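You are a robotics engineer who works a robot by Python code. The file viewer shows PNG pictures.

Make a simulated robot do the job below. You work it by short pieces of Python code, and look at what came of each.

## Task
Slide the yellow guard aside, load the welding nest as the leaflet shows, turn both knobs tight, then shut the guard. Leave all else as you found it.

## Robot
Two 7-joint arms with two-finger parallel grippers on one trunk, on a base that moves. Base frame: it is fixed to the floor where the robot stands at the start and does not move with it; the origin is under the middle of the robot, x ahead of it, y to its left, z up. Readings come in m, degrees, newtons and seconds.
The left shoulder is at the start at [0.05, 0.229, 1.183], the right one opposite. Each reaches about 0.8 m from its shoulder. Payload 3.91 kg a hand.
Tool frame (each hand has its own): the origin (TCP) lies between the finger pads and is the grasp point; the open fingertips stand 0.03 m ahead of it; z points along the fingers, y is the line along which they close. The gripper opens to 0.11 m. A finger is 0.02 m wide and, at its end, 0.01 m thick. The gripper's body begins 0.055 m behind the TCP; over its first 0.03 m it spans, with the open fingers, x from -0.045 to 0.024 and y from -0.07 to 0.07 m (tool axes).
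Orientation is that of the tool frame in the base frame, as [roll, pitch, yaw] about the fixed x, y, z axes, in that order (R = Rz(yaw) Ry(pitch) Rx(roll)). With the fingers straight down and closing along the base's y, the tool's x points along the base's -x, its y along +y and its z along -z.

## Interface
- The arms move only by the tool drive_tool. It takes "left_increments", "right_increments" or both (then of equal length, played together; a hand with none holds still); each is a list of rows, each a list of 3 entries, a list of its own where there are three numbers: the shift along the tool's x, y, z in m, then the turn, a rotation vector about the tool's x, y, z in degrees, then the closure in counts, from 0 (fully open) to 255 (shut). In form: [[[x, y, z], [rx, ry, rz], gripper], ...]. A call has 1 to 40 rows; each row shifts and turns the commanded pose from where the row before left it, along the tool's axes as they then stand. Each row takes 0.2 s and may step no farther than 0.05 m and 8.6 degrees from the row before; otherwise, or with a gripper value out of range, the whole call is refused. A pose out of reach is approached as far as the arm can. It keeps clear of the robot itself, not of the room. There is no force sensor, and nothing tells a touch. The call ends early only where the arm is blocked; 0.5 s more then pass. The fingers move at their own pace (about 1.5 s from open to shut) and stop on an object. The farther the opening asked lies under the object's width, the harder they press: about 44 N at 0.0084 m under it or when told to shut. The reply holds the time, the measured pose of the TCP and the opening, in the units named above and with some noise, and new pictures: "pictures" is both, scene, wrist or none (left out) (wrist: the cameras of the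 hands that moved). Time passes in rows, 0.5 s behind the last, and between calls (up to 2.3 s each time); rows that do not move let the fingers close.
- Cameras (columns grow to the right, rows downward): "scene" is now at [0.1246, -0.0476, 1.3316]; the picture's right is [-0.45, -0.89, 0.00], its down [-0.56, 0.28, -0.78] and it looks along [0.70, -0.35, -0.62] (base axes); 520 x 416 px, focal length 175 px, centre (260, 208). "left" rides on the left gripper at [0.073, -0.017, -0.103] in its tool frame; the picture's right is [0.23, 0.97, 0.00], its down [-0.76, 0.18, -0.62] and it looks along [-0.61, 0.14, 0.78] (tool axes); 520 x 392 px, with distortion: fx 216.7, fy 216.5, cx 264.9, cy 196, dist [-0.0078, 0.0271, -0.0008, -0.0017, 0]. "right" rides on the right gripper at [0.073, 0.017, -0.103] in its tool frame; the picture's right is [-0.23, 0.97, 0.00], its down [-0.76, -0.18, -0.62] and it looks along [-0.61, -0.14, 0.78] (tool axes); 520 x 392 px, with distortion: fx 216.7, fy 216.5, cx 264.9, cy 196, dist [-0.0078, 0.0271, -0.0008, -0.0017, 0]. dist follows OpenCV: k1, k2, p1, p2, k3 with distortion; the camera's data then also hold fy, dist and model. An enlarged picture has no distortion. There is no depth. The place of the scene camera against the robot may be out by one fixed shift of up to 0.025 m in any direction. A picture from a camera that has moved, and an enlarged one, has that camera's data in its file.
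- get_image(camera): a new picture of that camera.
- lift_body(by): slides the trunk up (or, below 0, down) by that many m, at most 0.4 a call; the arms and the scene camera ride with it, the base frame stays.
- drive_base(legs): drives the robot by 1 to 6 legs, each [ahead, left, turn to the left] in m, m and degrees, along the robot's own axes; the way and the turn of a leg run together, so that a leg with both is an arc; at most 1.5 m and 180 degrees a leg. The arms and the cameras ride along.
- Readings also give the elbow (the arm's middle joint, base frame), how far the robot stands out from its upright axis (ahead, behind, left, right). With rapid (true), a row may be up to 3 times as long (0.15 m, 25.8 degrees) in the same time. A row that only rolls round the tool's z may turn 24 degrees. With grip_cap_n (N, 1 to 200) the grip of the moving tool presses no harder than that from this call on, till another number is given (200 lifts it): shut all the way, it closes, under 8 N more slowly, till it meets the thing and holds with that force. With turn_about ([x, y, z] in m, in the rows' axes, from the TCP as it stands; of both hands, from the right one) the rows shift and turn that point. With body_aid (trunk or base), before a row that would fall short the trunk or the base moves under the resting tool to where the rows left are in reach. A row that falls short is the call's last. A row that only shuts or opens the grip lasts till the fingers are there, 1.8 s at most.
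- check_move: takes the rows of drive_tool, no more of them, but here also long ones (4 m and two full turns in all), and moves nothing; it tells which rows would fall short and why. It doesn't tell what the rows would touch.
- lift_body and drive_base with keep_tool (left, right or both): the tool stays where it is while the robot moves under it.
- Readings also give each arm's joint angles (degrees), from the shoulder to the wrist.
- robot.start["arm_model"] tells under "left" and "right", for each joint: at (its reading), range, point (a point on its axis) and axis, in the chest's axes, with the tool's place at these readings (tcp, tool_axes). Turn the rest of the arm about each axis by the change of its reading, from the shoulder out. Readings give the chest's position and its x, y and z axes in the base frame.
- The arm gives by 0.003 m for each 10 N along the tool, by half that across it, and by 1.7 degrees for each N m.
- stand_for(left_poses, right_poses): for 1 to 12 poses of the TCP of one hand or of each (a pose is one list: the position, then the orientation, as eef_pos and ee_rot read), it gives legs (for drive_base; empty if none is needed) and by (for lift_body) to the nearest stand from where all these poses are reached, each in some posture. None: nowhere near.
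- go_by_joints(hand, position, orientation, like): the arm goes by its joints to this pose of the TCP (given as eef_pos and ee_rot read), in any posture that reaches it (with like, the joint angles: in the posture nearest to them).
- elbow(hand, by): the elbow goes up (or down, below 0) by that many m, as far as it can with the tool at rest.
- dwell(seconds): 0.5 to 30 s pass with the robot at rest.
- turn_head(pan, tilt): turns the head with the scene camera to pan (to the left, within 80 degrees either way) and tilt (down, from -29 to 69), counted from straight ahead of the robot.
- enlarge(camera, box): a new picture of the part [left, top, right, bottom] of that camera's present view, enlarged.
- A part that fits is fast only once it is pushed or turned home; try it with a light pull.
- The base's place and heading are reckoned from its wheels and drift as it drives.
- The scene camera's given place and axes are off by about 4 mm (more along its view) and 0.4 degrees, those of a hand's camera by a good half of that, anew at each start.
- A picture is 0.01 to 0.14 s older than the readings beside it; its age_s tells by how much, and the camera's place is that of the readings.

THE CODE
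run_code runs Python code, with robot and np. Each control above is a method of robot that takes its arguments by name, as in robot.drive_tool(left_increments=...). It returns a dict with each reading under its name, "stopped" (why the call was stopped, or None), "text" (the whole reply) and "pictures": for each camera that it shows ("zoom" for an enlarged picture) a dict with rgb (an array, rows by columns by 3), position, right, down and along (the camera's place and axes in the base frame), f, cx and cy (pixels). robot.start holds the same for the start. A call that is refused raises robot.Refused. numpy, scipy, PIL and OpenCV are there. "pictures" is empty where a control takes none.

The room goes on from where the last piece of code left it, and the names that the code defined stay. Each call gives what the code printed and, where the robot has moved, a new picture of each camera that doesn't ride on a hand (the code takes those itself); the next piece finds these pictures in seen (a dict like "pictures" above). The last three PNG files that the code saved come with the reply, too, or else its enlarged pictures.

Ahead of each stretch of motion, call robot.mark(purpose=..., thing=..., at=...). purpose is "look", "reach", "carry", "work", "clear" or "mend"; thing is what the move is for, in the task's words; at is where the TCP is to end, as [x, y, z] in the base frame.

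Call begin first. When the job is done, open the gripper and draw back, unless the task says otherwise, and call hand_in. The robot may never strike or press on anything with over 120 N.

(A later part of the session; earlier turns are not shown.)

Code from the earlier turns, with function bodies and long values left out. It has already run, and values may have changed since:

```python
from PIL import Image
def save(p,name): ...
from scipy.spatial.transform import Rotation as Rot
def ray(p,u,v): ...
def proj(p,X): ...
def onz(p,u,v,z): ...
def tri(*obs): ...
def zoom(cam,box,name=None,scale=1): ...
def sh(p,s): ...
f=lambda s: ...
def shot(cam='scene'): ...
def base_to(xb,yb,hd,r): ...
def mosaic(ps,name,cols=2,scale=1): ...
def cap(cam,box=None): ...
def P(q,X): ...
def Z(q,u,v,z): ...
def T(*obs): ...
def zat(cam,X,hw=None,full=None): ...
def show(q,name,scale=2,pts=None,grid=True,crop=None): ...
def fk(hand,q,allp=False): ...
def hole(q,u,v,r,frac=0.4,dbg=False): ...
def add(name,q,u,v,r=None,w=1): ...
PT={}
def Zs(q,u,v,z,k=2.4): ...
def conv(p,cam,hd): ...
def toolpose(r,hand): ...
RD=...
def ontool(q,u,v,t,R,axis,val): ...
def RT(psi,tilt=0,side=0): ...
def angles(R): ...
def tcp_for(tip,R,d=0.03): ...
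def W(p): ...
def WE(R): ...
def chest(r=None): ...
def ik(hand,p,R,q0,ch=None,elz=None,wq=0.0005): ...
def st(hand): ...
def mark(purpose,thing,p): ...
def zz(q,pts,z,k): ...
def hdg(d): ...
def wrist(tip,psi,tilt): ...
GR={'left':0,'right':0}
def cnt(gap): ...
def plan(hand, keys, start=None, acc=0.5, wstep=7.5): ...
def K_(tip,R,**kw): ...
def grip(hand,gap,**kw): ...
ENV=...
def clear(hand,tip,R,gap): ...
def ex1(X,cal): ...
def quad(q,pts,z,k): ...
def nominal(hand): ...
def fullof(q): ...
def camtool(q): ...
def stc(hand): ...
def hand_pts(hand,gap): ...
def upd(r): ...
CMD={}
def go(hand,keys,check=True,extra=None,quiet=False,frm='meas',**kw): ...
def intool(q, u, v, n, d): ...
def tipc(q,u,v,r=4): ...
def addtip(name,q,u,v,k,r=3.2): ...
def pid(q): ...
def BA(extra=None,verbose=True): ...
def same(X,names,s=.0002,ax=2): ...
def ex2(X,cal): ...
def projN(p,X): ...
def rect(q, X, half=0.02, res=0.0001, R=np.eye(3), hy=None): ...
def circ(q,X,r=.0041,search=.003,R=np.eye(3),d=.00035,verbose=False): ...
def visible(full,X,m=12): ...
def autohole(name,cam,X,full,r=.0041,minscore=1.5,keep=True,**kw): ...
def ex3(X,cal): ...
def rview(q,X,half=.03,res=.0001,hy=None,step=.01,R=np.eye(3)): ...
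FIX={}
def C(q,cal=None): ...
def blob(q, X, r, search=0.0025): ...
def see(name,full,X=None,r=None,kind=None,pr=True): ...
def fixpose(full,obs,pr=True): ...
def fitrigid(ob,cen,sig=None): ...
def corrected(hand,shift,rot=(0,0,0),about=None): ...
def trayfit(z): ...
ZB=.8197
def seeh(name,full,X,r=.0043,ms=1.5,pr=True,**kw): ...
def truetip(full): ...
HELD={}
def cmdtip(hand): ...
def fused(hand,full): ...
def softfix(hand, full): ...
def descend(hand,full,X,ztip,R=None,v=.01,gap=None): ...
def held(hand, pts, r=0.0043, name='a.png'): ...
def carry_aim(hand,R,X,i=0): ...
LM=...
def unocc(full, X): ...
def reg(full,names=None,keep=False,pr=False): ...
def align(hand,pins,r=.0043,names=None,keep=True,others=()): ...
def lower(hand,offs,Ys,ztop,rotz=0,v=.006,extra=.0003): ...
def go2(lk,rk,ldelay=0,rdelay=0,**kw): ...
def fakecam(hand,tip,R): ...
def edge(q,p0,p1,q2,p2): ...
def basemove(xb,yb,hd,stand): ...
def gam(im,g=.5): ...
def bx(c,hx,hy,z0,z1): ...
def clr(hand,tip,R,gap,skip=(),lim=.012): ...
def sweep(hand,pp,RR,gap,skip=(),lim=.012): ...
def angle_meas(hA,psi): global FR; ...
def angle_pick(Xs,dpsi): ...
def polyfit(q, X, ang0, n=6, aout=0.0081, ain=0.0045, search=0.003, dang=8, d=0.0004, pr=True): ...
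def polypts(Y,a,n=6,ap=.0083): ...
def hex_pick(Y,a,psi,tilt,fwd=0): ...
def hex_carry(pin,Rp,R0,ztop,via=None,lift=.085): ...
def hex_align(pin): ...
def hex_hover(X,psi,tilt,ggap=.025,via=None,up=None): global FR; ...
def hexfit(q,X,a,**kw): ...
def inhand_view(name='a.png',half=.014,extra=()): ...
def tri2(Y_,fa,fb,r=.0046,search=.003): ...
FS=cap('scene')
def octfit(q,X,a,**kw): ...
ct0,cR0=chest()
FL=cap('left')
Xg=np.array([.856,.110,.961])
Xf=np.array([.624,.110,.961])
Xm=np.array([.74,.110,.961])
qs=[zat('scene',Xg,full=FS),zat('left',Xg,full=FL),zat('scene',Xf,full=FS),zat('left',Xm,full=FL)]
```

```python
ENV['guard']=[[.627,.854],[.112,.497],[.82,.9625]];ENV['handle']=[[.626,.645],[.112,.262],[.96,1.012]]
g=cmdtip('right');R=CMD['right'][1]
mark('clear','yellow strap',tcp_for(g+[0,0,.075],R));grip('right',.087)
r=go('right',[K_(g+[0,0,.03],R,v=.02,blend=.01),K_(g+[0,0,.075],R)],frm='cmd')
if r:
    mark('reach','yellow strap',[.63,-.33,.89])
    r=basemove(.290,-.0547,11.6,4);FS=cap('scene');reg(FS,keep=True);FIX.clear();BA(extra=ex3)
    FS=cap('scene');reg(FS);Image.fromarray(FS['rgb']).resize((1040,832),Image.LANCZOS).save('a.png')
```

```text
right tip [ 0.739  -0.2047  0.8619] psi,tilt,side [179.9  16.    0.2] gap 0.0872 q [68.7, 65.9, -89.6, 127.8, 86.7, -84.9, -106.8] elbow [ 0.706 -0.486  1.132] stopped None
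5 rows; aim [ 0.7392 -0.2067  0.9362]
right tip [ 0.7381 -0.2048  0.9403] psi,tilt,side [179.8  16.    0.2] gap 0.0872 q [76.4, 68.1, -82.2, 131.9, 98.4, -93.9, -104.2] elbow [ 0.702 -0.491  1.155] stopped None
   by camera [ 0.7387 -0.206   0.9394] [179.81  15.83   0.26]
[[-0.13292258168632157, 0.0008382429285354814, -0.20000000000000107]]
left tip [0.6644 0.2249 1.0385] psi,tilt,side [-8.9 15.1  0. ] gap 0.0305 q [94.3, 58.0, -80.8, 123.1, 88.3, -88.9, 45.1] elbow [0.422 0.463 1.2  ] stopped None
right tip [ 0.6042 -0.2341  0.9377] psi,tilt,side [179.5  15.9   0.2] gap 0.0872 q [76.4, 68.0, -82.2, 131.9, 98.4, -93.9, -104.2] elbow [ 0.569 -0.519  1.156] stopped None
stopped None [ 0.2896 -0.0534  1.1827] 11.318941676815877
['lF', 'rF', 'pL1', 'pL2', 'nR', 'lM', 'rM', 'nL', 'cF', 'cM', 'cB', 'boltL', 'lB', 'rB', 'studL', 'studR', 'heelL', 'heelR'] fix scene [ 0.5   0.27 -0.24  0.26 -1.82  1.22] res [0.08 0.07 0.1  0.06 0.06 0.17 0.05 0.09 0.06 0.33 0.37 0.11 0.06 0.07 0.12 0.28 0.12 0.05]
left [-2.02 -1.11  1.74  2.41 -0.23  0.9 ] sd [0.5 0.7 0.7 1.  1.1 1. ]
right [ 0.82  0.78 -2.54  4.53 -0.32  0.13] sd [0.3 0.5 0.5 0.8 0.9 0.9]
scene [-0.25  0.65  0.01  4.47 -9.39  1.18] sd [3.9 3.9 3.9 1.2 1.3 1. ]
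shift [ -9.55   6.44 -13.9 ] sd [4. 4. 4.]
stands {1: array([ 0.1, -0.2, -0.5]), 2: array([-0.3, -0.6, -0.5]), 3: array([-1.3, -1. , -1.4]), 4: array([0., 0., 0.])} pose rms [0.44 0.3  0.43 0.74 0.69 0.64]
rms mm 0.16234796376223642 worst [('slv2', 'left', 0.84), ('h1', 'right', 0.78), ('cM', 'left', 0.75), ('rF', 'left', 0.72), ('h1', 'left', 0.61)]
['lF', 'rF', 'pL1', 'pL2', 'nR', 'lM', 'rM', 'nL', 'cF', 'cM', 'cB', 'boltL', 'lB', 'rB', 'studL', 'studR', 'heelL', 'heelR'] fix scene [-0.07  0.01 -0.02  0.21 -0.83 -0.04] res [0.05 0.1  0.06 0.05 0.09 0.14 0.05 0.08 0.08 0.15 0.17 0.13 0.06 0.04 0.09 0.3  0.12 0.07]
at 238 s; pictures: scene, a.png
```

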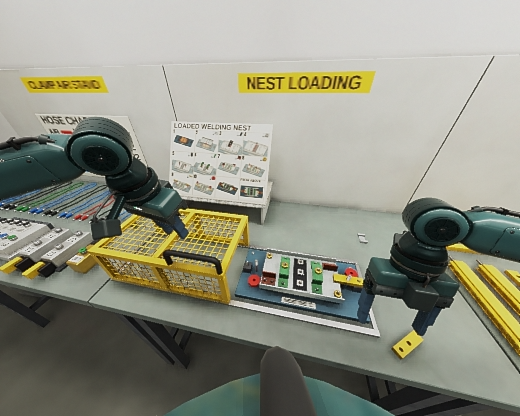

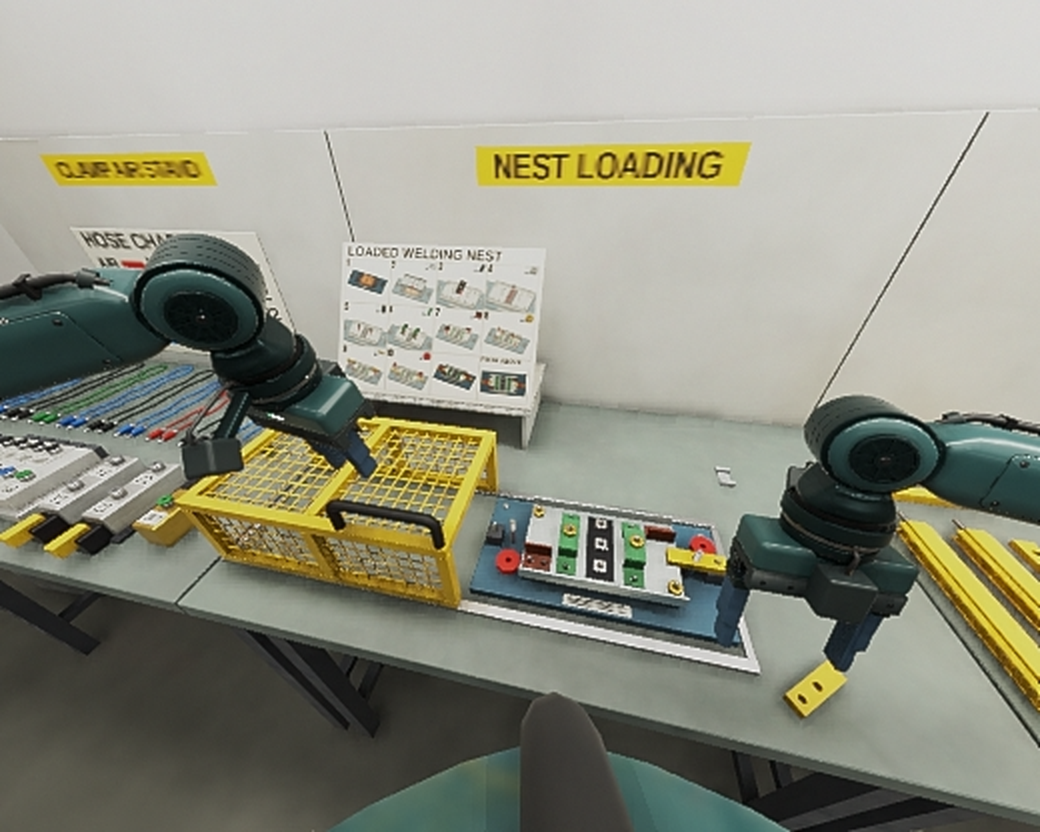

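```python
for n in ('studL','heelL','studR','heelR','knobL','knobR','sF1','sF2'): print(n,PT[n])
ZS=.8318
Hs=[]
for X in (PT['sF1'],PT['sF2']):
    o=seeh('sF',FS,np.array([*X[:2],ZS]),r=.0046,ms=0,search=.003);Hs.append(Z(o[1],o[2],o[3],ZS))
HsF=np.array(Hs);uF=HsF[1]-HsF[0];print(HsF,np.linalg.norm(uF));uF/=np.linalg.norm(uF);aF=np.degrees(np.arctan2(uF[1],uF[0]));print(aF)
ZK=.8525
q=zat('scene',PT['knobL'],full=FS);KL,aKL=octfit(q,[*PT['knobL'][:2],ZK],-9.6);print(KL,aKL)
q2=zat('scene',PT['knobR'],full=FS);KR,aKR=octfit(q2,[*PT['knobR'][:2],ZK],-6);print(KR,aKR)
Xf=np.array([.627,.112,.962]);q3=zat('scene',Xf,full=FS)
mosaic([show(q,None,1,pts=polypts(KL,aKL,n=8,ap=.0165)),show(q2,None,1,pts=polypts(KR,aKR,n=8,ap=.0165)),show(q3,None,1,pts=[Xf,[.628,.112,.828]]),show(zat('scene',HsF[0],full=FS),None,1,pts=HsF)],'a.png',scale=1.3)
R=RT(103,0);print(clr('left',np.array([*KL[:2],.8445]),R,.040,lim=.02))
q_,e,ea,el=ik('left',tcp_for([*KL[:2],.8445],R),R,[70,40,-85,120,80,-85,160],elz=1.12);print(q_.round(0),e,el)
```

```text
studL [0.7389 0.0585 0.889 ]
heelL [0.7388 0.0864 0.8763]
studR [ 0.7398 -0.2056  0.889 ]
heelR [ 0.7397 -0.2338  0.8765]
knobL [0.6972 0.0564 0.8524]
knobR [ 0.7777 -0.2268  0.8524]
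sF1 [ 0.6259 -0.3264  0.8314]
sF2 [ 0.6091 -0.304   0.8314]
  sF scene [-0.35  0.49] s 11.3 r 4.8
  sF scene [-0.29  0.43] s 11.1 r 4.6
[[ 0.6255 -0.3259  0.8318]
 [ 0.6088 -0.3035  0.8318]] 0.02788303816133523
126.71268534203185
  poly [-0.16 -0.14] corner at -9.5 s 6.6
[0.697  0.0562 0.8525] -9.536532454867844
  poly [ 0.1  -0.08] corner at -5.9 s 5.4
[ 0.7778 -0.2269  0.8525] -5.88239274173975
{'guard': 0.004, 'flF': 0.002, 'tray': 0.003, 'studL': 0.003, 'heelL': 0.011, 'angFL': 0.01, 'angFLu': 0.017}
[ 78.  19. -97.  96.  78. -80. 170.] 2.5923060393698927e-07 [0.5641 0.3201 1.1196]
at 238 s; pictures: a.png
```

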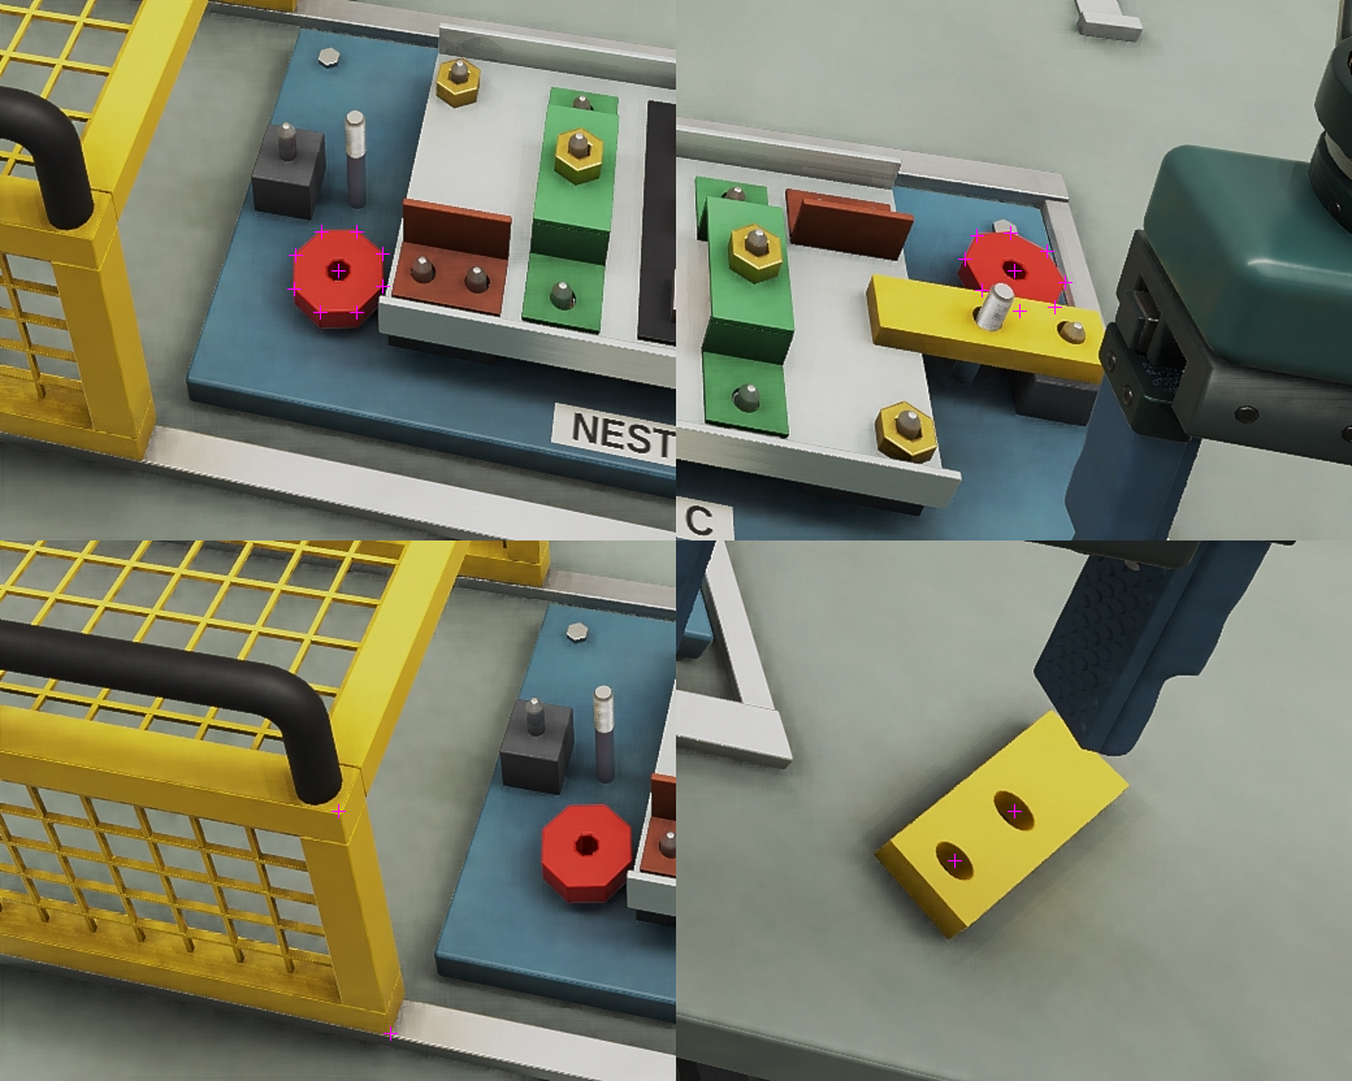

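```python
for k_ in ENV: ENV[k_]=(np.array(ENV[k_])+np.array([[-.0013],[-.0005],[0]])).tolist()
RL=RT(100,0);hvL=np.array([*KL[:2],.886]);gl=cmdtip('left')
RR_=RT(aF,0);cF_=HsF[0]-uF*.009;hvR=np.array([*cF_[:2],.858]);gr=cmdtip('right')
lk=[K_([.70,.07,1.04],RT(85,0),gap=.041,blend=.06),K_(hvL+[0,0,.05],RL,blend=.02),K_(hvL,RL,v=.02)]
rk=[K_(hvR+[0,.005,.06],RR_,gap=.034,blend=.035),K_(hvR,RR_,v=.02)]
rows,pp,RR=plan('left',lk,start=CMD['left']);sweep('left',pp,RR,.041,lim=.02)
mark('reach','red knob and yellow strap',tcp_for(hvL,RL))
r=go2(lk,rk)
if r:
    FL=cap('left');reg(FL);FR=cap('right');softfix('right',FR);FS=cap('scene');reg(FS)
    print('L',truetip(FL)[0],angles(truetip(FL)[1]),'R',truetip(FR)[0],angles(truetip(FR)[1]))
    q=zat('left',KL,70,full=FL);KL2,aKL2=octfit(q,KL,aKL)
    Hs=[]
    for X in HsF:
        o=seeh('sF',FR,X,r=.0046,ms=0,search=.003);Hs.append(Z(o[1],o[2],o[3],ZS))
    Hs=np.array(Hs)
    mosaic([FL,show(q,None,1,pts=polypts(KL2,aKL2,n=8,ap=.0165)),FR,show(zat('right',Hs[0],90,FR),None,1,pts=Hs)],'a.png')
```

```text
18 {'studL': 0.009}
19 {'guard': 0.019, 'flF': 0.011, 'studL': 0.004, 'heelL': 0.016, 'angFLu': 0.017}
aim [0.697  0.0562 0.886 ]
left tip [0.697  0.0574 0.8862] psi,tilt,side [100.1   0.1  -0.2] gap 0.0407 q [82.0, 20.1, -94.5, 98.2, 81.3, -84.1, 167.6] elbow [0.566 0.322 1.138] stopped None
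aim [ 0.6309 -0.3331  0.858 ]
right tip [ 0.6315 -0.3336  0.8605] psi,tilt,side [126.7  -0.    0. ] gap 0.0343 q [63.6, 88.6, -87.9, 133.7, 72.1, -73.2, -67.6] elbow [ 0.466 -0.566  1.175] stopped None
['lF', 'pL1', 'pL2', 'nL', 'boltL', 'studL'] fix left [-0.42 -0.32  0.08 -0.11  0.25 -0.61] res [0.05 0.03 0.04 0.05 0.04 0.06]
code55:17: RuntimeWarning: invalid value encountered in scalar divide
  return np.array(X)+[(c0-(yy*w).sum()/w.sum())*res,(c0-(xx*w).sum()/w.sum())*res,0],float(s_.max())
['lF', 'rF', 'pL1', 'pL2', 'nR', 'lM', 'rM', 'nL', 'cF', 'cM', 'cB', 'lB', 'rB', 'studR', 'heelR'] fix scene [ 0.04  0.05  0.11  0.07 -0.63 -0.15] res [0.07 0.07 0.03 0.09 0.07 0.07 0.05 0.16 0.08 0.14 0.19 0.08 0.07 0.3  0.08]
L [0.6968 0.0563 0.8863] [99.8321  0.1215 -0.1262] R [ 0.6313 -0.3333  0.8596] [126.6958  -0.2233   0.1501]
  poly [0.06 0.22] corner at -9.9 s 7.0
  sF right [0.74 1.1 ] s 9.9 r 4.8
  sF right [0.59 1.18] s 9.4 r 4.5
at 243 s; pictures: scene, a.png
```

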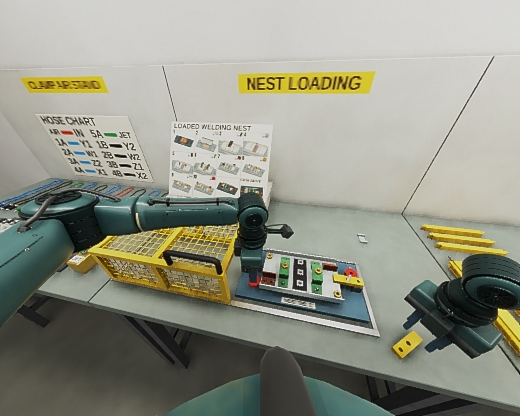

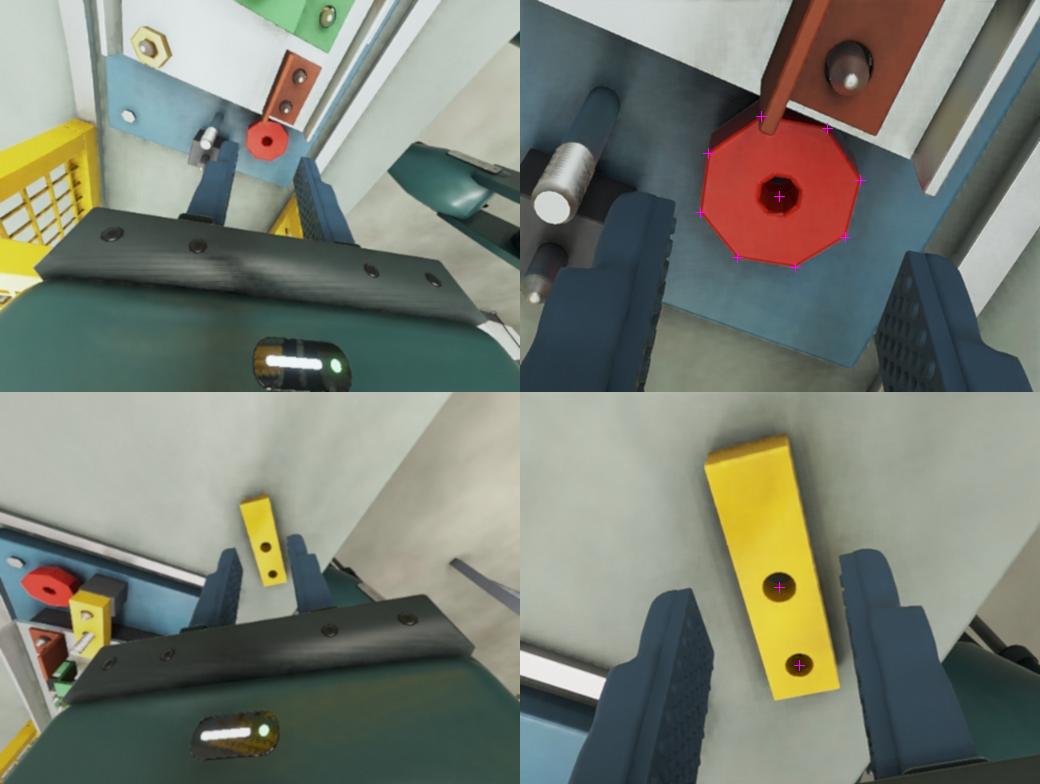

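```python
def aimfor(hand,full,X,ztip):
    tt,_=truetip(full);return cmdtip(hand)+np.array([X[0]-tt[0],X[1]-tt[1],ztip-tt[2]])
pL,RL=corrected('left',[0,0,0],[0,0,np.radians(102-angles(truetip(FL)[1])[0])]);aL=aimfor('left',FL,KL2,.8453)
u=Hs[1]-Hs[0];u/=np.linalg.norm(u);a=np.degrees(np.arctan2(u[1],u[0]));print(a)
pR,R0=corrected('right',[0,0,0],[0,0,np.radians(a-angles(truetip(FR)[1])[0])]);aR=aimfor('right',FR,Hs[0]-u*.009+R0[:,1]*.0007,ZB+.0018)
print(clr('left',np.array([*KL2[:2],.8453]),RL,.040,lim=.008))
r=go2([K_(aL+[0,0,.025],RL,v=.012,blend=.004),K_(aL,RL,v=.008)],[K_(aR+[0,0,.02],R0,v=.012,blend=.004),K_(aR,R0,v=.008)])
if r:
    FL=cap('left');reg(FL);print('L',truetip(FL)[0],angles(truetip(FL)[1]))
    FS=cap('scene');reg(FS)
    mosaic([zat('left',KL,70,full=FL),zat('scene',np.array([.697,.09,.93]),full=FS),zat('right',Hs[0],90)],'a.png')
```

```text
126.86453466753103
{'guard': 0.003, 'flF': 0.003, 'tray': 0.004, 'studL': 0.002}
aim [0.6973 0.0564 0.845 ]
left tip [0.6978 0.0553 0.8466] psi,tilt,side [102.1   0.2  -0.3] gap 0.0407 q [78.4, 19.1, -97.6, 95.5, 77.6, -80.1, 169.1] elbow [0.564 0.32  1.122] stopped None
aim [ 0.6307 -0.3322  0.8199]
right tip [ 0.6305 -0.3313  0.8211] psi,tilt,side [126.8   0.1   0. ] gap 0.0343 q [59.0, 85.2, -91.1, 130.1, 66.2, -68.0, -65.7] elbow [ 0.481 -0.563  1.164] stopped None
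['lF', 'pL1', 'pL2', 'nL', 'boltL', 'studL'] fix left [-1.14 -0.49  0.46 -0.22  0.67 -1.66] res [0.11 0.14 0.13 0.07 0.09 0.25]
L [0.6971 0.0551 0.8459] [101.9697   0.1853  -0.036 ]
['lF', 'rF', 'pL1', 'pL2', 'nR', 'lM', 'rM', 'nL', 'cF', 'cM', 'cB', 'lB', 'rB', 'studR', 'heelR'] fix scene [ 0.06  0.01  0.19  0.08 -0.64 -0.11] res [0.03 0.09 0.09 0.08 0.1  0.05 0.07 0.16 0.07 0.17 0.17 0.03 0.11 0.29 0.08]
at 244 s; pictures: scene, a.png
```

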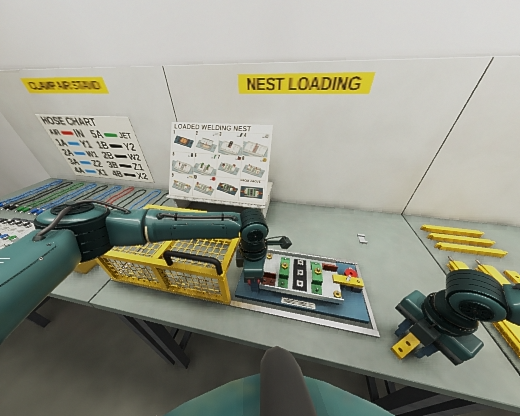

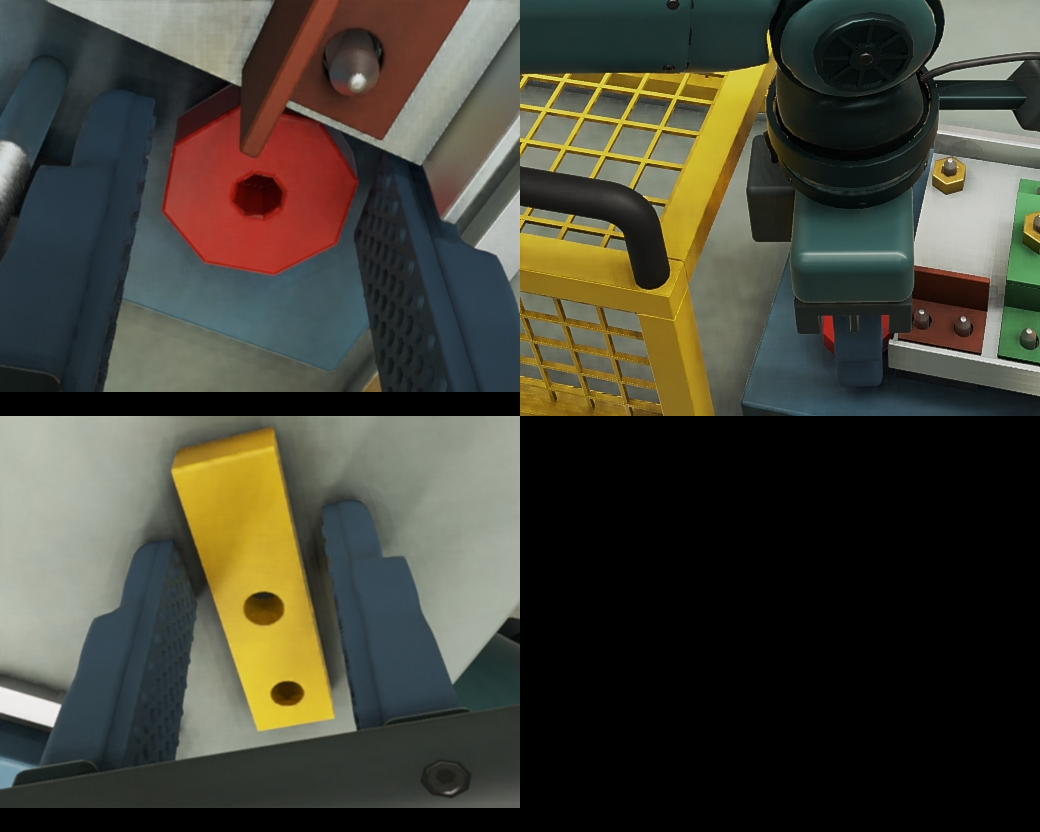

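```python
GR['left']=255;GR['right']=255
r=upd(robot.drive_tool(left_increments=[[[0,0,0],[0,0,0],255]],right_increments=[[[0,0,0],[0,0,0],255]],grip_cap_n=30));st('left');st('right')
ims=held('right',Hs,r=.0046)
FL=cap('left');reg(FL);tt,Rt=truetip(FL);q=zat('left',KL2,70,full=FL);K2,aK2=octfit(q,KL2,aKL2)
o=seeh('k',FL,K2,r=.0045,ms=0);Kh=Z(o[1],o[2],o[3],ZK)
HELD['left']=np.array([Rt.T@((K2+Kh)/2-tt)]);AKL=aK2-angles(Rt)[0];print(HELD['left']*1000,AKL)
mosaic(ims+[show(q,None,1,pts=polypts(K2,aK2,n=8,ap=.0165))],'a.png')
```

```text
left tip [0.6978 0.0555 0.8464] psi,tilt,side [102.1   0.2  -0.3] gap 0.0326 q [78.4, 19.1, -97.6, 95.5, 77.6, -80.1, 169.1] elbow [0.564 0.32  1.122] stopped None
right tip [ 0.6312 -0.3308  0.823 ] psi,tilt,side [126.8   0.1   0. ] gap 0.0218 q [59.1, 85.3, -91.0, 130.3, 66.3, -68.1, -65.8] elbow [ 0.481 -0.563  1.164] stopped None
  held right [-0.47  0.44] s 7.2 r 4.8
  held right [-0.51  0.49] s 9.0 r 4.5
in tool (from tip) mm [[ -8.6658  -0.3553  -9.8383]
 [-36.7624  -0.3019  -9.8971]]
['lF', 'pL1', 'pL2', 'nL', 'boltL', 'studL', 'heelL'] fix left [-1.23 -0.34  0.36 -0.24  0.65 -1.64] res [0.13 0.15 0.15 0.04 0.12 0.4  0.13]
  poly [0.11 0.31] corner at -11.6 s 3.4
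  k left [ 0.18 -0.44] s 4.6 r 4.5
[[-1.1199 -0.315  -6.9187]] -113.60569591328314
at 246 s; pictures: scene, a.png
```

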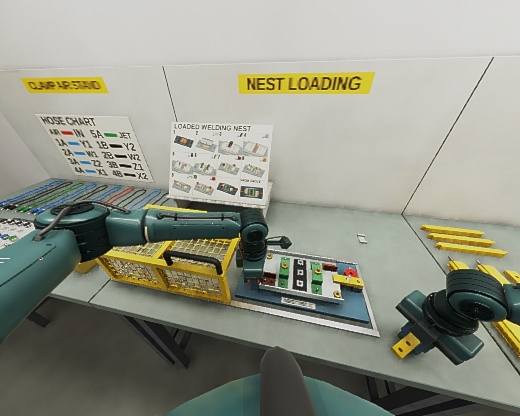

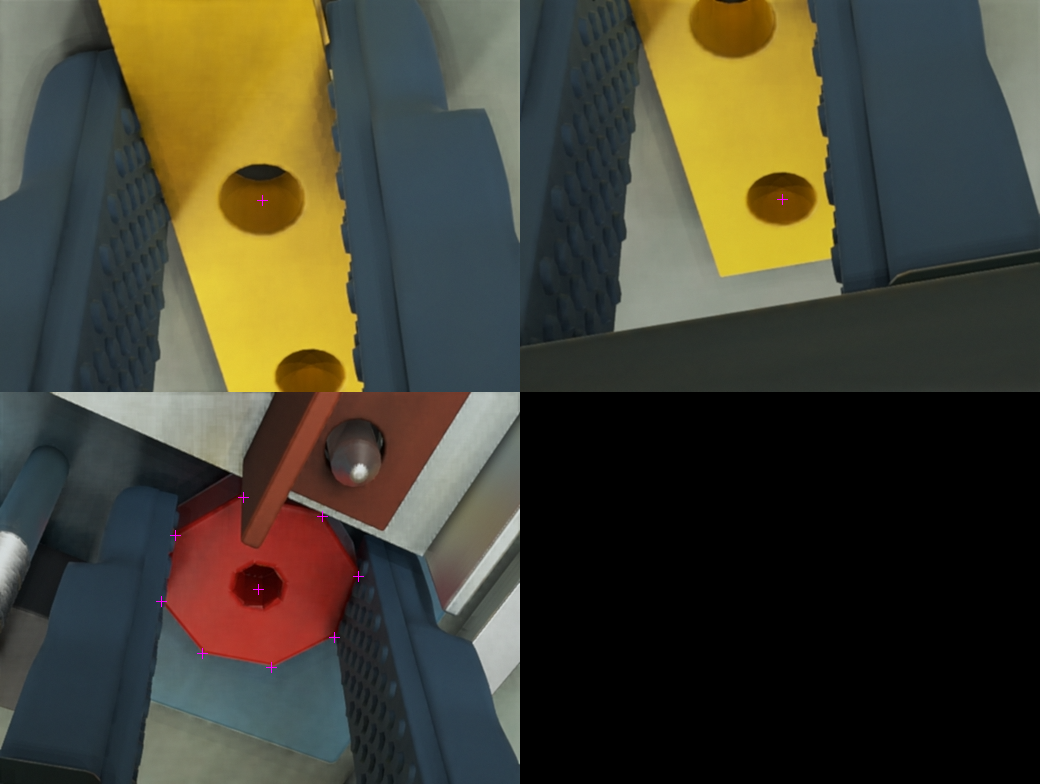

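```python
gl=cmdtip('left');gr=cmdtip('right')
dL=np.degrees(np.arctan2(*(PT['heelL']-PT['studL'])[[1,0]]));print(dL)
Rp=RT(dL,0);hv=carry_aim('right',Rp,[*PT['studL'][:2],.907]);fin=hv-[0,0,.907-.870]
print(clr('right',fin,Rp,.030,[],.015));mark('carry','yellow strap',tcp_for(fin,Rp))
lk=[K_(gl+[0,.0015,.05],RL,v=.012,blend=.005),K_(gl+[.01,.003,.165],RL,blend=.035),K_([.74,.26,1.01],RT(90,0))]
rk=[K_(gr+[0,0,.105],R0,v=.02,blend=.04),K_(hv+[0,0,.03],Rp,blend=.02),K_(hv,Rp,v=.015)]
rows,pp,RR=plan('left',lk,start=CMD['left']);print(len(rows));sweep('left',pp,RR,.033,lim=.008)
rows,pp,RR=plan('right',rk,start=CMD['right']);print(len(rows));sweep('right',pp,RR,.022,lim=.015)
r=go2(lk,rk,rdelay=4)
if r:
    offs,Ys,ims,FR=align('right',['studL','heelL'],r=.0046);FS=cap('scene');reg(FS)
    mosaic(ims+[FR,show(zat('scene',PT['studL'],full=FS),None,1,pts=list(Ys)+[PT['studL'],PT['heelL']])],'a.png')
```

```text
90.21258473206008
{'tray': 0.003, 'studL': 0.011, 'angFL': 0.005, 'angFLu': 0.005, 'nutnL': 0.009}
13
0 {'guard': 0.003, 'flF': 0.003, 'tray': 0.004, 'studL': 0.004}
1 {'guard': 0.003, 'flF': 0.004, 'tray': 0.004, 'studL': 0.004}
2 {'guard': 0.003, 'flF': 0.004, 'studL': 0.005}
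3 {'flF': 0.005, 'studL': 0.007}
4 {'studL': 0.007}
17
17 {'studL': 0.011}
aim [0.74 0.26 1.01]
left tip [0.7385 0.2589 1.0097] psi,tilt,side [90.1  0.1  0. ] gap 0.0326 q [93.2, 43.4, -86.0, 91.2, 92.3, -96.2, 126.9] elbow [0.486 0.422 1.2  ] stopped None
aim [0.7385 0.0498 0.8972]
right tip [0.7373 0.0518 0.8954] psi,tilt,side [90.2  0.1  0.1] gap 0.0218 q [76.8, 10.2, -84.6, 82.9, 76.8, -91.2, -6.9] elbow [ 0.686 -0.246  1.115] stopped None
['pL1', 'pL2', 'lM', 'nL', 'boltL', 'lB'] fix right [ 0.65 -0.09 -2.15 -0.44 -0.43 -0.35] res [0.09 0.04 0.09 0.08 0.07 0.07]
true tip [0.7382 0.0506 0.8955] [90.19  0.04  0.28] aim [0.7385 0.0498 0.8972]
  studL right [-0.08 -0.09] s 7.3 r 4.8
   studL offset mm [-0.4   0.72] top z 0.9054
  heelL right [-0.02 -0.04] s 9.7 r 4.5
   heelL offset mm [-0.39  0.93] top z 0.9054
['lF', 'rF', 'pL1', 'pL2', 'nR', 'lM', 'rM', 'nL', 'cF', 'cM', 'cB', 'lB', 'rB', 'studR', 'heelR'] fix scene [ 0.11 -0.02  0.08  0.33 -0.52 -0.3 ] res [0.02 0.2  0.08 0.08 0.1  0.09 0.01 0.13 0.02 0.11 0.15 0.11 0.08 0.21 0.07]
at 250 s; pictures: scene, a.png
```

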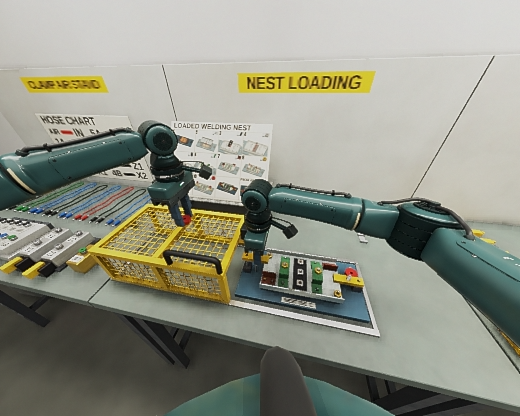

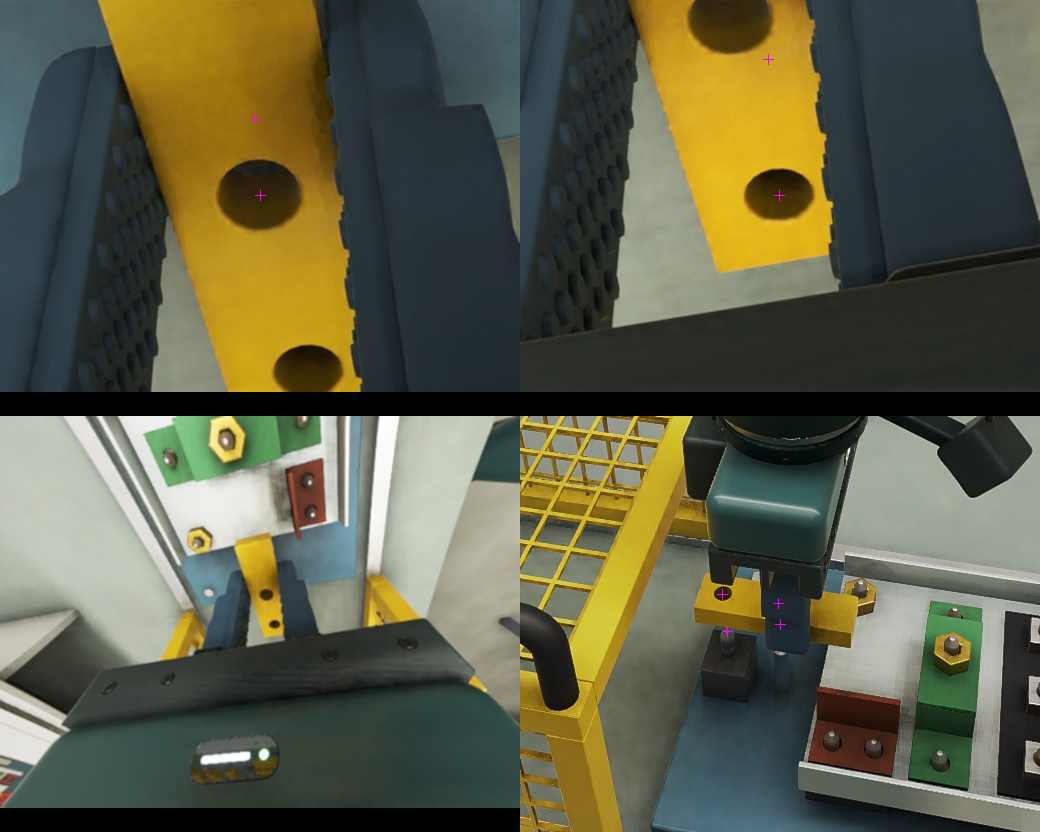

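```python
im2=lower('right',offs,Ys,.8705,v=.008,extra=0);FS=cap('scene');reg(FS)
mosaic([im2,show(zat('scene',PT['studL']-[0,0,.02],full=FS),None,1,pts=[[*PT['heelL'][:2],.87]])],'a.png')
```

```text
5 rows; aim [0.7389 0.049  0.8623]
right tip [0.7401 0.0499 0.862 ] psi,tilt,side [90.2 -0.   0.1] gap 0.0218 q [73.6, 10.0, -86.4, 81.2, 74.0, -88.1, -8.0] elbow [ 0.68  -0.243  1.097] stopped None
   by camera [0.7392 0.0505 0.862 ] [90.22  0.09  0.15]
['pL1', 'pL2', 'lM', 'nL', 'boltL', 'lB', 'studL'] fix right [-0.29 -0.98 -0.65 -0.76 -0.13  0.09] res [0.08 0.03 0.04 0.02 0.08 0.08 0.24]
top now [[0.7393 0.0581 0.8711]
 [0.7391 0.0862 0.8712]] wanted 0.8705
['lF', 'rF', 'pL1', 'pL2', 'nR', 'lM', 'rM', 'nL', 'cF', 'cM', 'cB', 'lB', 'rB', 'studR', 'heelR'] fix scene [ 0.    0.02  0.15  0.31 -0.59 -0.22] res [0.06 0.2  0.09 0.08 0.08 0.11 0.02 0.08 0.06 0.21 0.18 0.02 0.04 0.24 0.09]
at 251 s; pictures: scene, a.png
```

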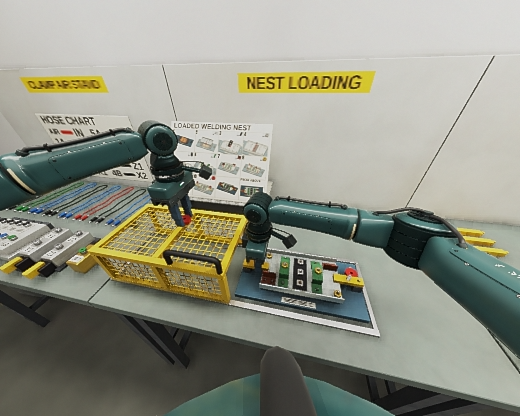

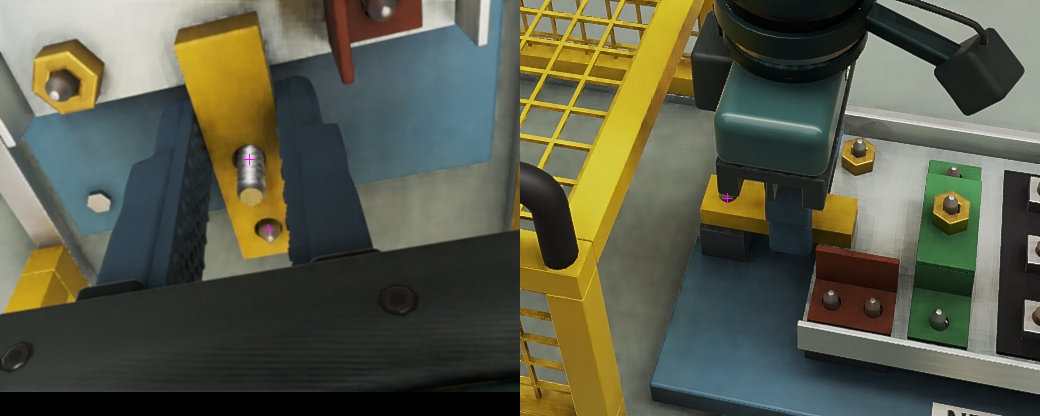

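```python
ENV['strapL']=[[.727,.751],[.019,.099],[.858,.871]]
gr=cmdtip('right');Rr=CMD['right'][1]
mark('clear','yellow strap',tcp_for(gr+[0,0,.07],Rr));grip('right',.029)
RK=RT(aKR+22.5+180,0);hvR=np.array([*KR[:2],.88]);print(clr('right',np.array([*KR[:2],.845]),RK,.041,lim=.015))
RL=RT(104,0);hvL=carry_aim('left',RL,[*PT['studL'][:2],.912])
rk=[K_(gr+[0,-.003,.075],Rr,v=.025,blend=.03),K_(hvR+[0,0,.055],RK,gap=.041,blend=.025),K_(hvR,RK,v=.02)]
lk=[K_([hvL[0],hvL[1],1.01],RL,blend=.04),K_(hvL+[0,0,.03],RL,blend=.01),K_(hvL,RL,v=.015)]
rows,pp,RR=plan('left',lk,start=CMD['left']);print(len(rows));sweep('left',pp,RR,.033,lim=.015)
rows,pp,RR=plan('right',rk,start=CMD['right']);print(len(rows));sweep('right',pp,RR,.035,lim=.012)
mark('reach','red knob',tcp_for(hvR,RK))
r=go2(lk,rk,ldelay=7)
if r:
    FL=cap('left');reg(FL,[n for n in LM if n not in('studL',)]);FR=cap('right');reg(FR);FS=cap('scene');reg(FS)
    print('L',truetip(FL)[0],angles(truetip(FL)[1]),'R',truetip(FR)[0],angles(truetip(FR)[1]))
    q=zat('right',KR,70,full=FR);KR2,aKR2=octfit(q,KR,aKR)
    tt,Rt=truetip(FL);XL=tt+Rt@HELD['left'][0];print('left knob offset',(XL-PT['studL'])*1000)
    mosaic([show(zat('left',XL,70,full=FL),None,1,pts=[XL,PT['studL']]),show(q,None,1,pts=polypts(KR2,aKR2,n=8,ap=.0165)),show(zat('scene',PT['studL'],full=FS),None,1,pts=polypts(XL,angles(Rt)[0]+AKL,n=8,ap=.0165)+[PT['studL']]),FL],'a.png')
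```

```text
right tip [0.74  0.05  0.862] psi,tilt,side [90.2 -0.   0.1] gap 0.0286 q [73.6, 10.0, -86.4, 81.2, 74.0, -88.1, -8.0] elbow [ 0.68  -0.243  1.097] stopped None
{'tray': 0.007, 'pR1': 0.014, 'angBR': 0.009, 'angBRu': 0.008, 'strapR': 0.006}
10
21
0 {'tray': 0.004, 'angFL': 0.004, 'angFLu': 0.004, 'nutnL': 0.007, 'strapL': 0.005}
1 {'angFLu': 0.003, 'nutnL': 0.008, 'strapL': 0.006}
aim [0.7388 0.0573 0.9051]
left tip [0.7388 0.0561 0.9051] psi,tilt,side [103.9   0.2   0.1] gap 0.0326 q [84.8, 16.5, -93.1, 88.1, 85.2, -85.5, 164.5] elbow [0.573 0.308 1.152] stopped None
aim [ 0.7778 -0.2269  0.88  ]
right tip [ 0.7775 -0.227   0.879 ] psi,tilt,side [-163.5   -0.3    0.1] gap 0.0405 q [75.8, 56.3, -86.5, 104.8, 80.1, -83.8, -136.4] elbow [ 0.613 -0.473  1.136] stopped None
['lF', 'pL1', 'pL2', 'lM', 'nL', 'boltL'] fix left [-0.42 -0.85 -0.73 -0.95  0.39 -0.22] res [0.05 0.03 0.06 0.11 0.04 0.08]
['lF', 'rF', 'rM', 'cF', 'cM', 'cB', 'pR1', 'pR2', 'rB', 'heelR'] fix right [ 1.26 -0.7  -1.08 -0.2  -0.33 -0.95] res [0.08 0.1  0.13 0.08 0.11 0.03 0.12 0.12 0.1  0.21]
['lF', 'rF', 'pL1', 'pL2', 'nR', 'lM', 'rM', 'nL', 'cF', 'cM', 'cB', 'lB', 'rB', 'studR', 'heelL', 'heelR'] fix scene [ 0.18  0.   -0.06  0.07 -0.56 -0.04] res [0.09 0.09 0.06 0.03 0.12 0.09 0.04 0.05 0.08 0.18 0.16 0.06 0.02 0.37 0.08 0.08]
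L [0.7379 0.056  0.9044] [103.7792   0.0716   0.0831] R [ 0.7776 -0.2282  0.8793] [-163.5248   -0.2662    0.1296]
  poly [-0.1  -0.23] corner at -6.1 s 6.3
left knob offset [-0.8995 -1.326  22.3413]
at 257 s; pictures: scene, a.png
```

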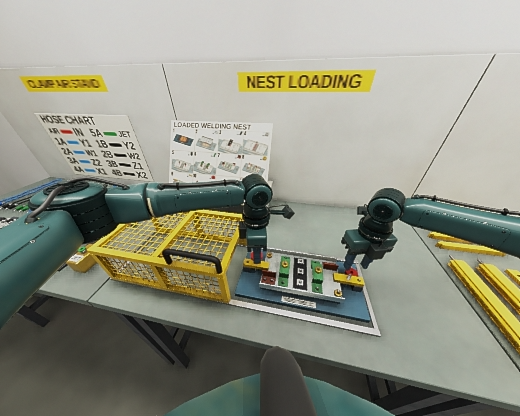

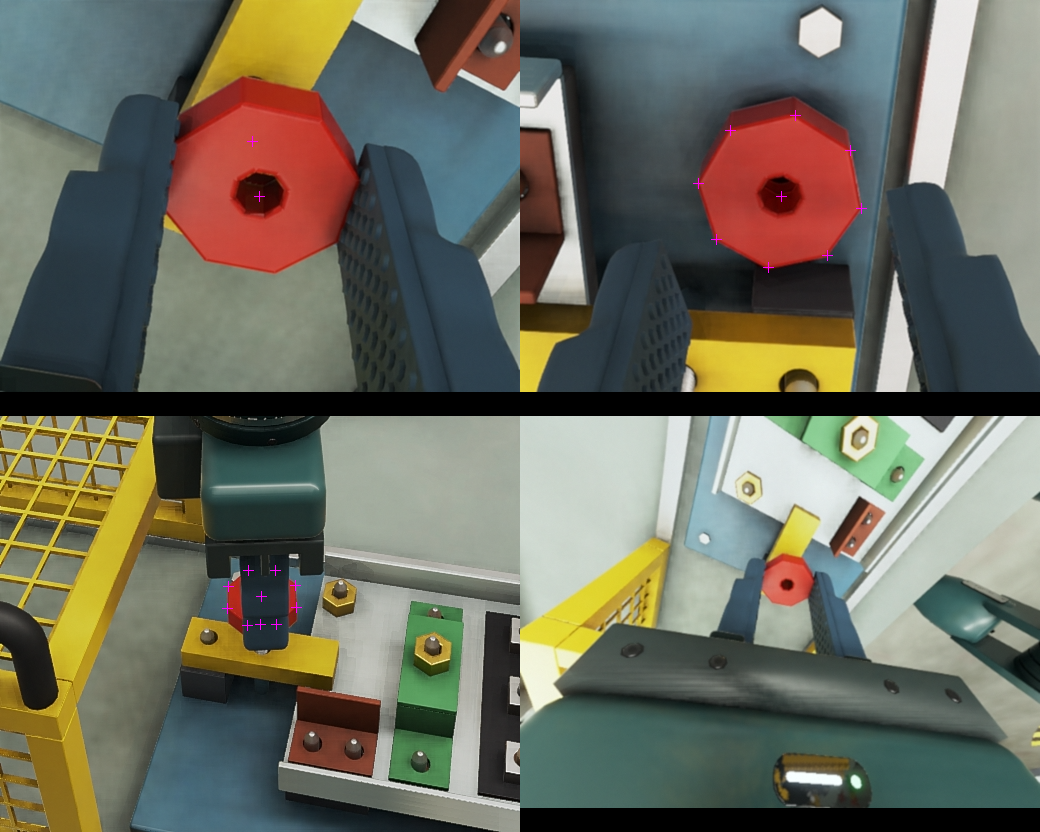

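```python
def knobview(hand,full,X=None,half=.022):
    tt,Rt=truetip(full);X=tt+Rt@HELD[hand][0] if X is None else np.array(X);q=zat(hand,X,60,full=full)
    return rview(q,X,half,half/300,step=.002,R=Rot.from_euler('z',angles(Rt)[0],degrees=True).as_matrix())
mosaic([knobview('left',FL),knobview('right',FR,KR2)],'a.png')
q=zat('left',XL,full=FL)
for ap in (.0036,.004,.0045):
    pass
Yo,ao=octfit(zat('left',XL,60,full=FL),XL,angles(truetip(FL)[1])[0]+AKL)
o=seeh('k',FL,XL,r=.0045,ms=0)
```

```text
poly [ 0.02 -0.16] corner at -8.0 s 4.2
  k left [ 0.14 -0.34] s 6.0 r 4.3
at 257 s; pictures: a.png
```

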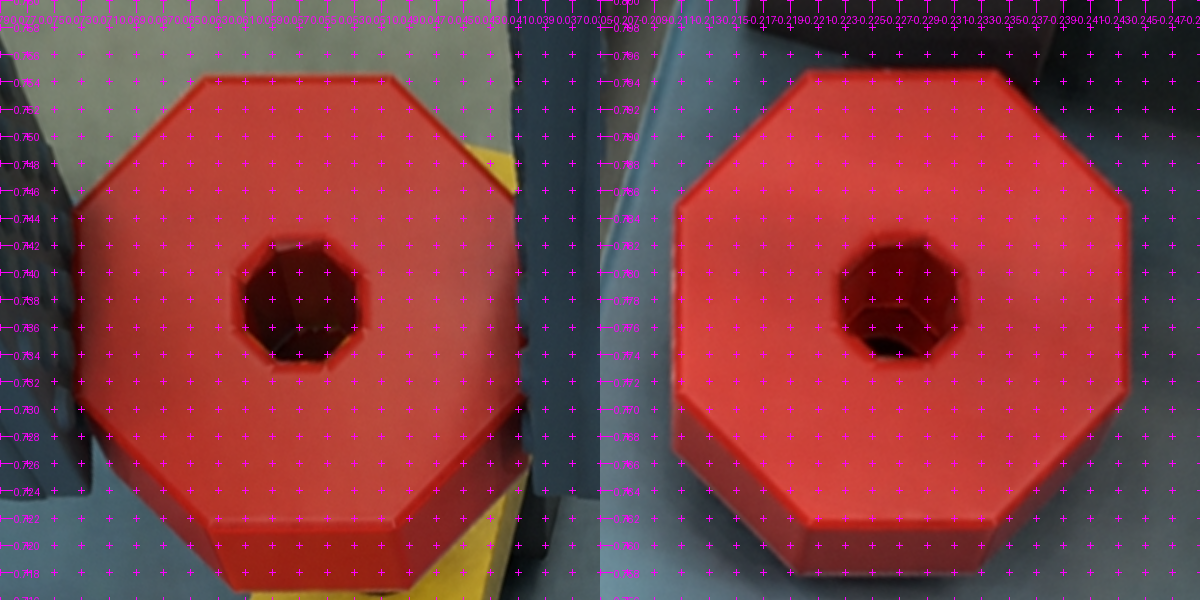

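```python
HELD['left']+=np.array([[.0002,0,0]])
tt,Rt=truetip(FL);XL=tt+Rt@HELD['left'][0];o=(XL-PT['studL'])[:2]
gl=cmdtip('left');aL=gl+[-o[0],-o[1],.902-XL[2]]
pR,R0=corrected('right',[0,0,0],[0,0,np.radians((aKR2+22.5+180-angles(truetip(FR)[1])[0]+180)%360-180)]);aR=aimfor('right',FR,KR2+R0[:,1]*.0005,.8453)
mark('carry','red knob',tcp_for(aL,RL))
r=go2([K_([aL[0],aL[1],gl[2]-.001],RL,v=.003,blend=.001),K_(aL,RL,v=.003)],[K_(aR+[0,0,.02],R0,v=.012,blend=.004),K_(aR,R0,v=.008)])
def kstate(hand,pin,names=None,ims=None):
    full=cap(hand);ob=reg(full,names or [n for n in LM if n!=pin]);tt,Rt=truetip(full);X=tt+Rt@HELD[hand][0];c_=cmdtip(hand)
    print('\n ',hand,'tip',tt,'true-cmd mm',((tt-c_)*1000).round(1),'ang',angles(Rt).round(1),'cmd',angles(CMD[hand][1]).round(1),'knob-stud mm',((X-PT[pin])*1000).round(1),'top',round(X[2],4),'gap',RD[hand+'_finger_gap'],'j7',RD[hand+'_joint angles'][6])
    return full
if r:
    FL=kstate('left','studL');FS=cap('scene');reg(FS)
    mosaic([knobview('left',FL),zat('scene',PT['studL'],full=FS),zat('right',KR2,70)],'a.png',cols=3)
```

```text
aim [0.7397 0.0589 0.8958]
left tip [0.7395 0.0575 0.8968] psi,tilt,side [103.9   0.2   0.1] gap 0.0326 q [84.0, 16.5, -93.5, 87.6, 84.5, -84.8, 164.1] elbow [0.574 0.306 1.147] stopped None
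aim [ 0.7782 -0.2263  0.846 ]
right tip [ 0.7785 -0.2262  0.8465] psi,tilt,side [-163.5   -0.3    0.1] gap 0.0405 q [72.3, 55.0, -87.8, 102.3, 77.2, -80.1, -136.9] elbow [ 0.613 -0.471  1.121] stopped None
['lF', 'pL1', 'pL2', 'lM', 'nL', 'boltL'] fix left [-0.85 -1.24 -0.48 -0.87  0.54  0.17] res [0.03 0.04 0.07 0.09 0.04 0.04]

  left tip [0.739  0.0577 0.8962] true-cmd mm [-0.7 -1.1  0.4] ang [103.8   0.1   0.1] cmd [104.  -0.   0.] knob-stud mm [ 0.2  0.2 14.1] top 0.9031 gap 0.0326 j7 164.1
['lF', 'rF', 'pL1', 'pL2', 'nR', 'lM', 'rM', 'nL', 'cF', 'cM', 'cB', 'lB', 'rB', 'studR', 'heelL', 'heelR'] fix scene [ 0.2  -0.   -0.04  0.15 -0.59 -0.02] res [0.08 0.11 0.05 0.05 0.15 0.09 0.07 0.12 0.07 0.18 0.18 0.07 0.04 0.43 0.07 0.07]
at 258 s; pictures: scene, a.png
```

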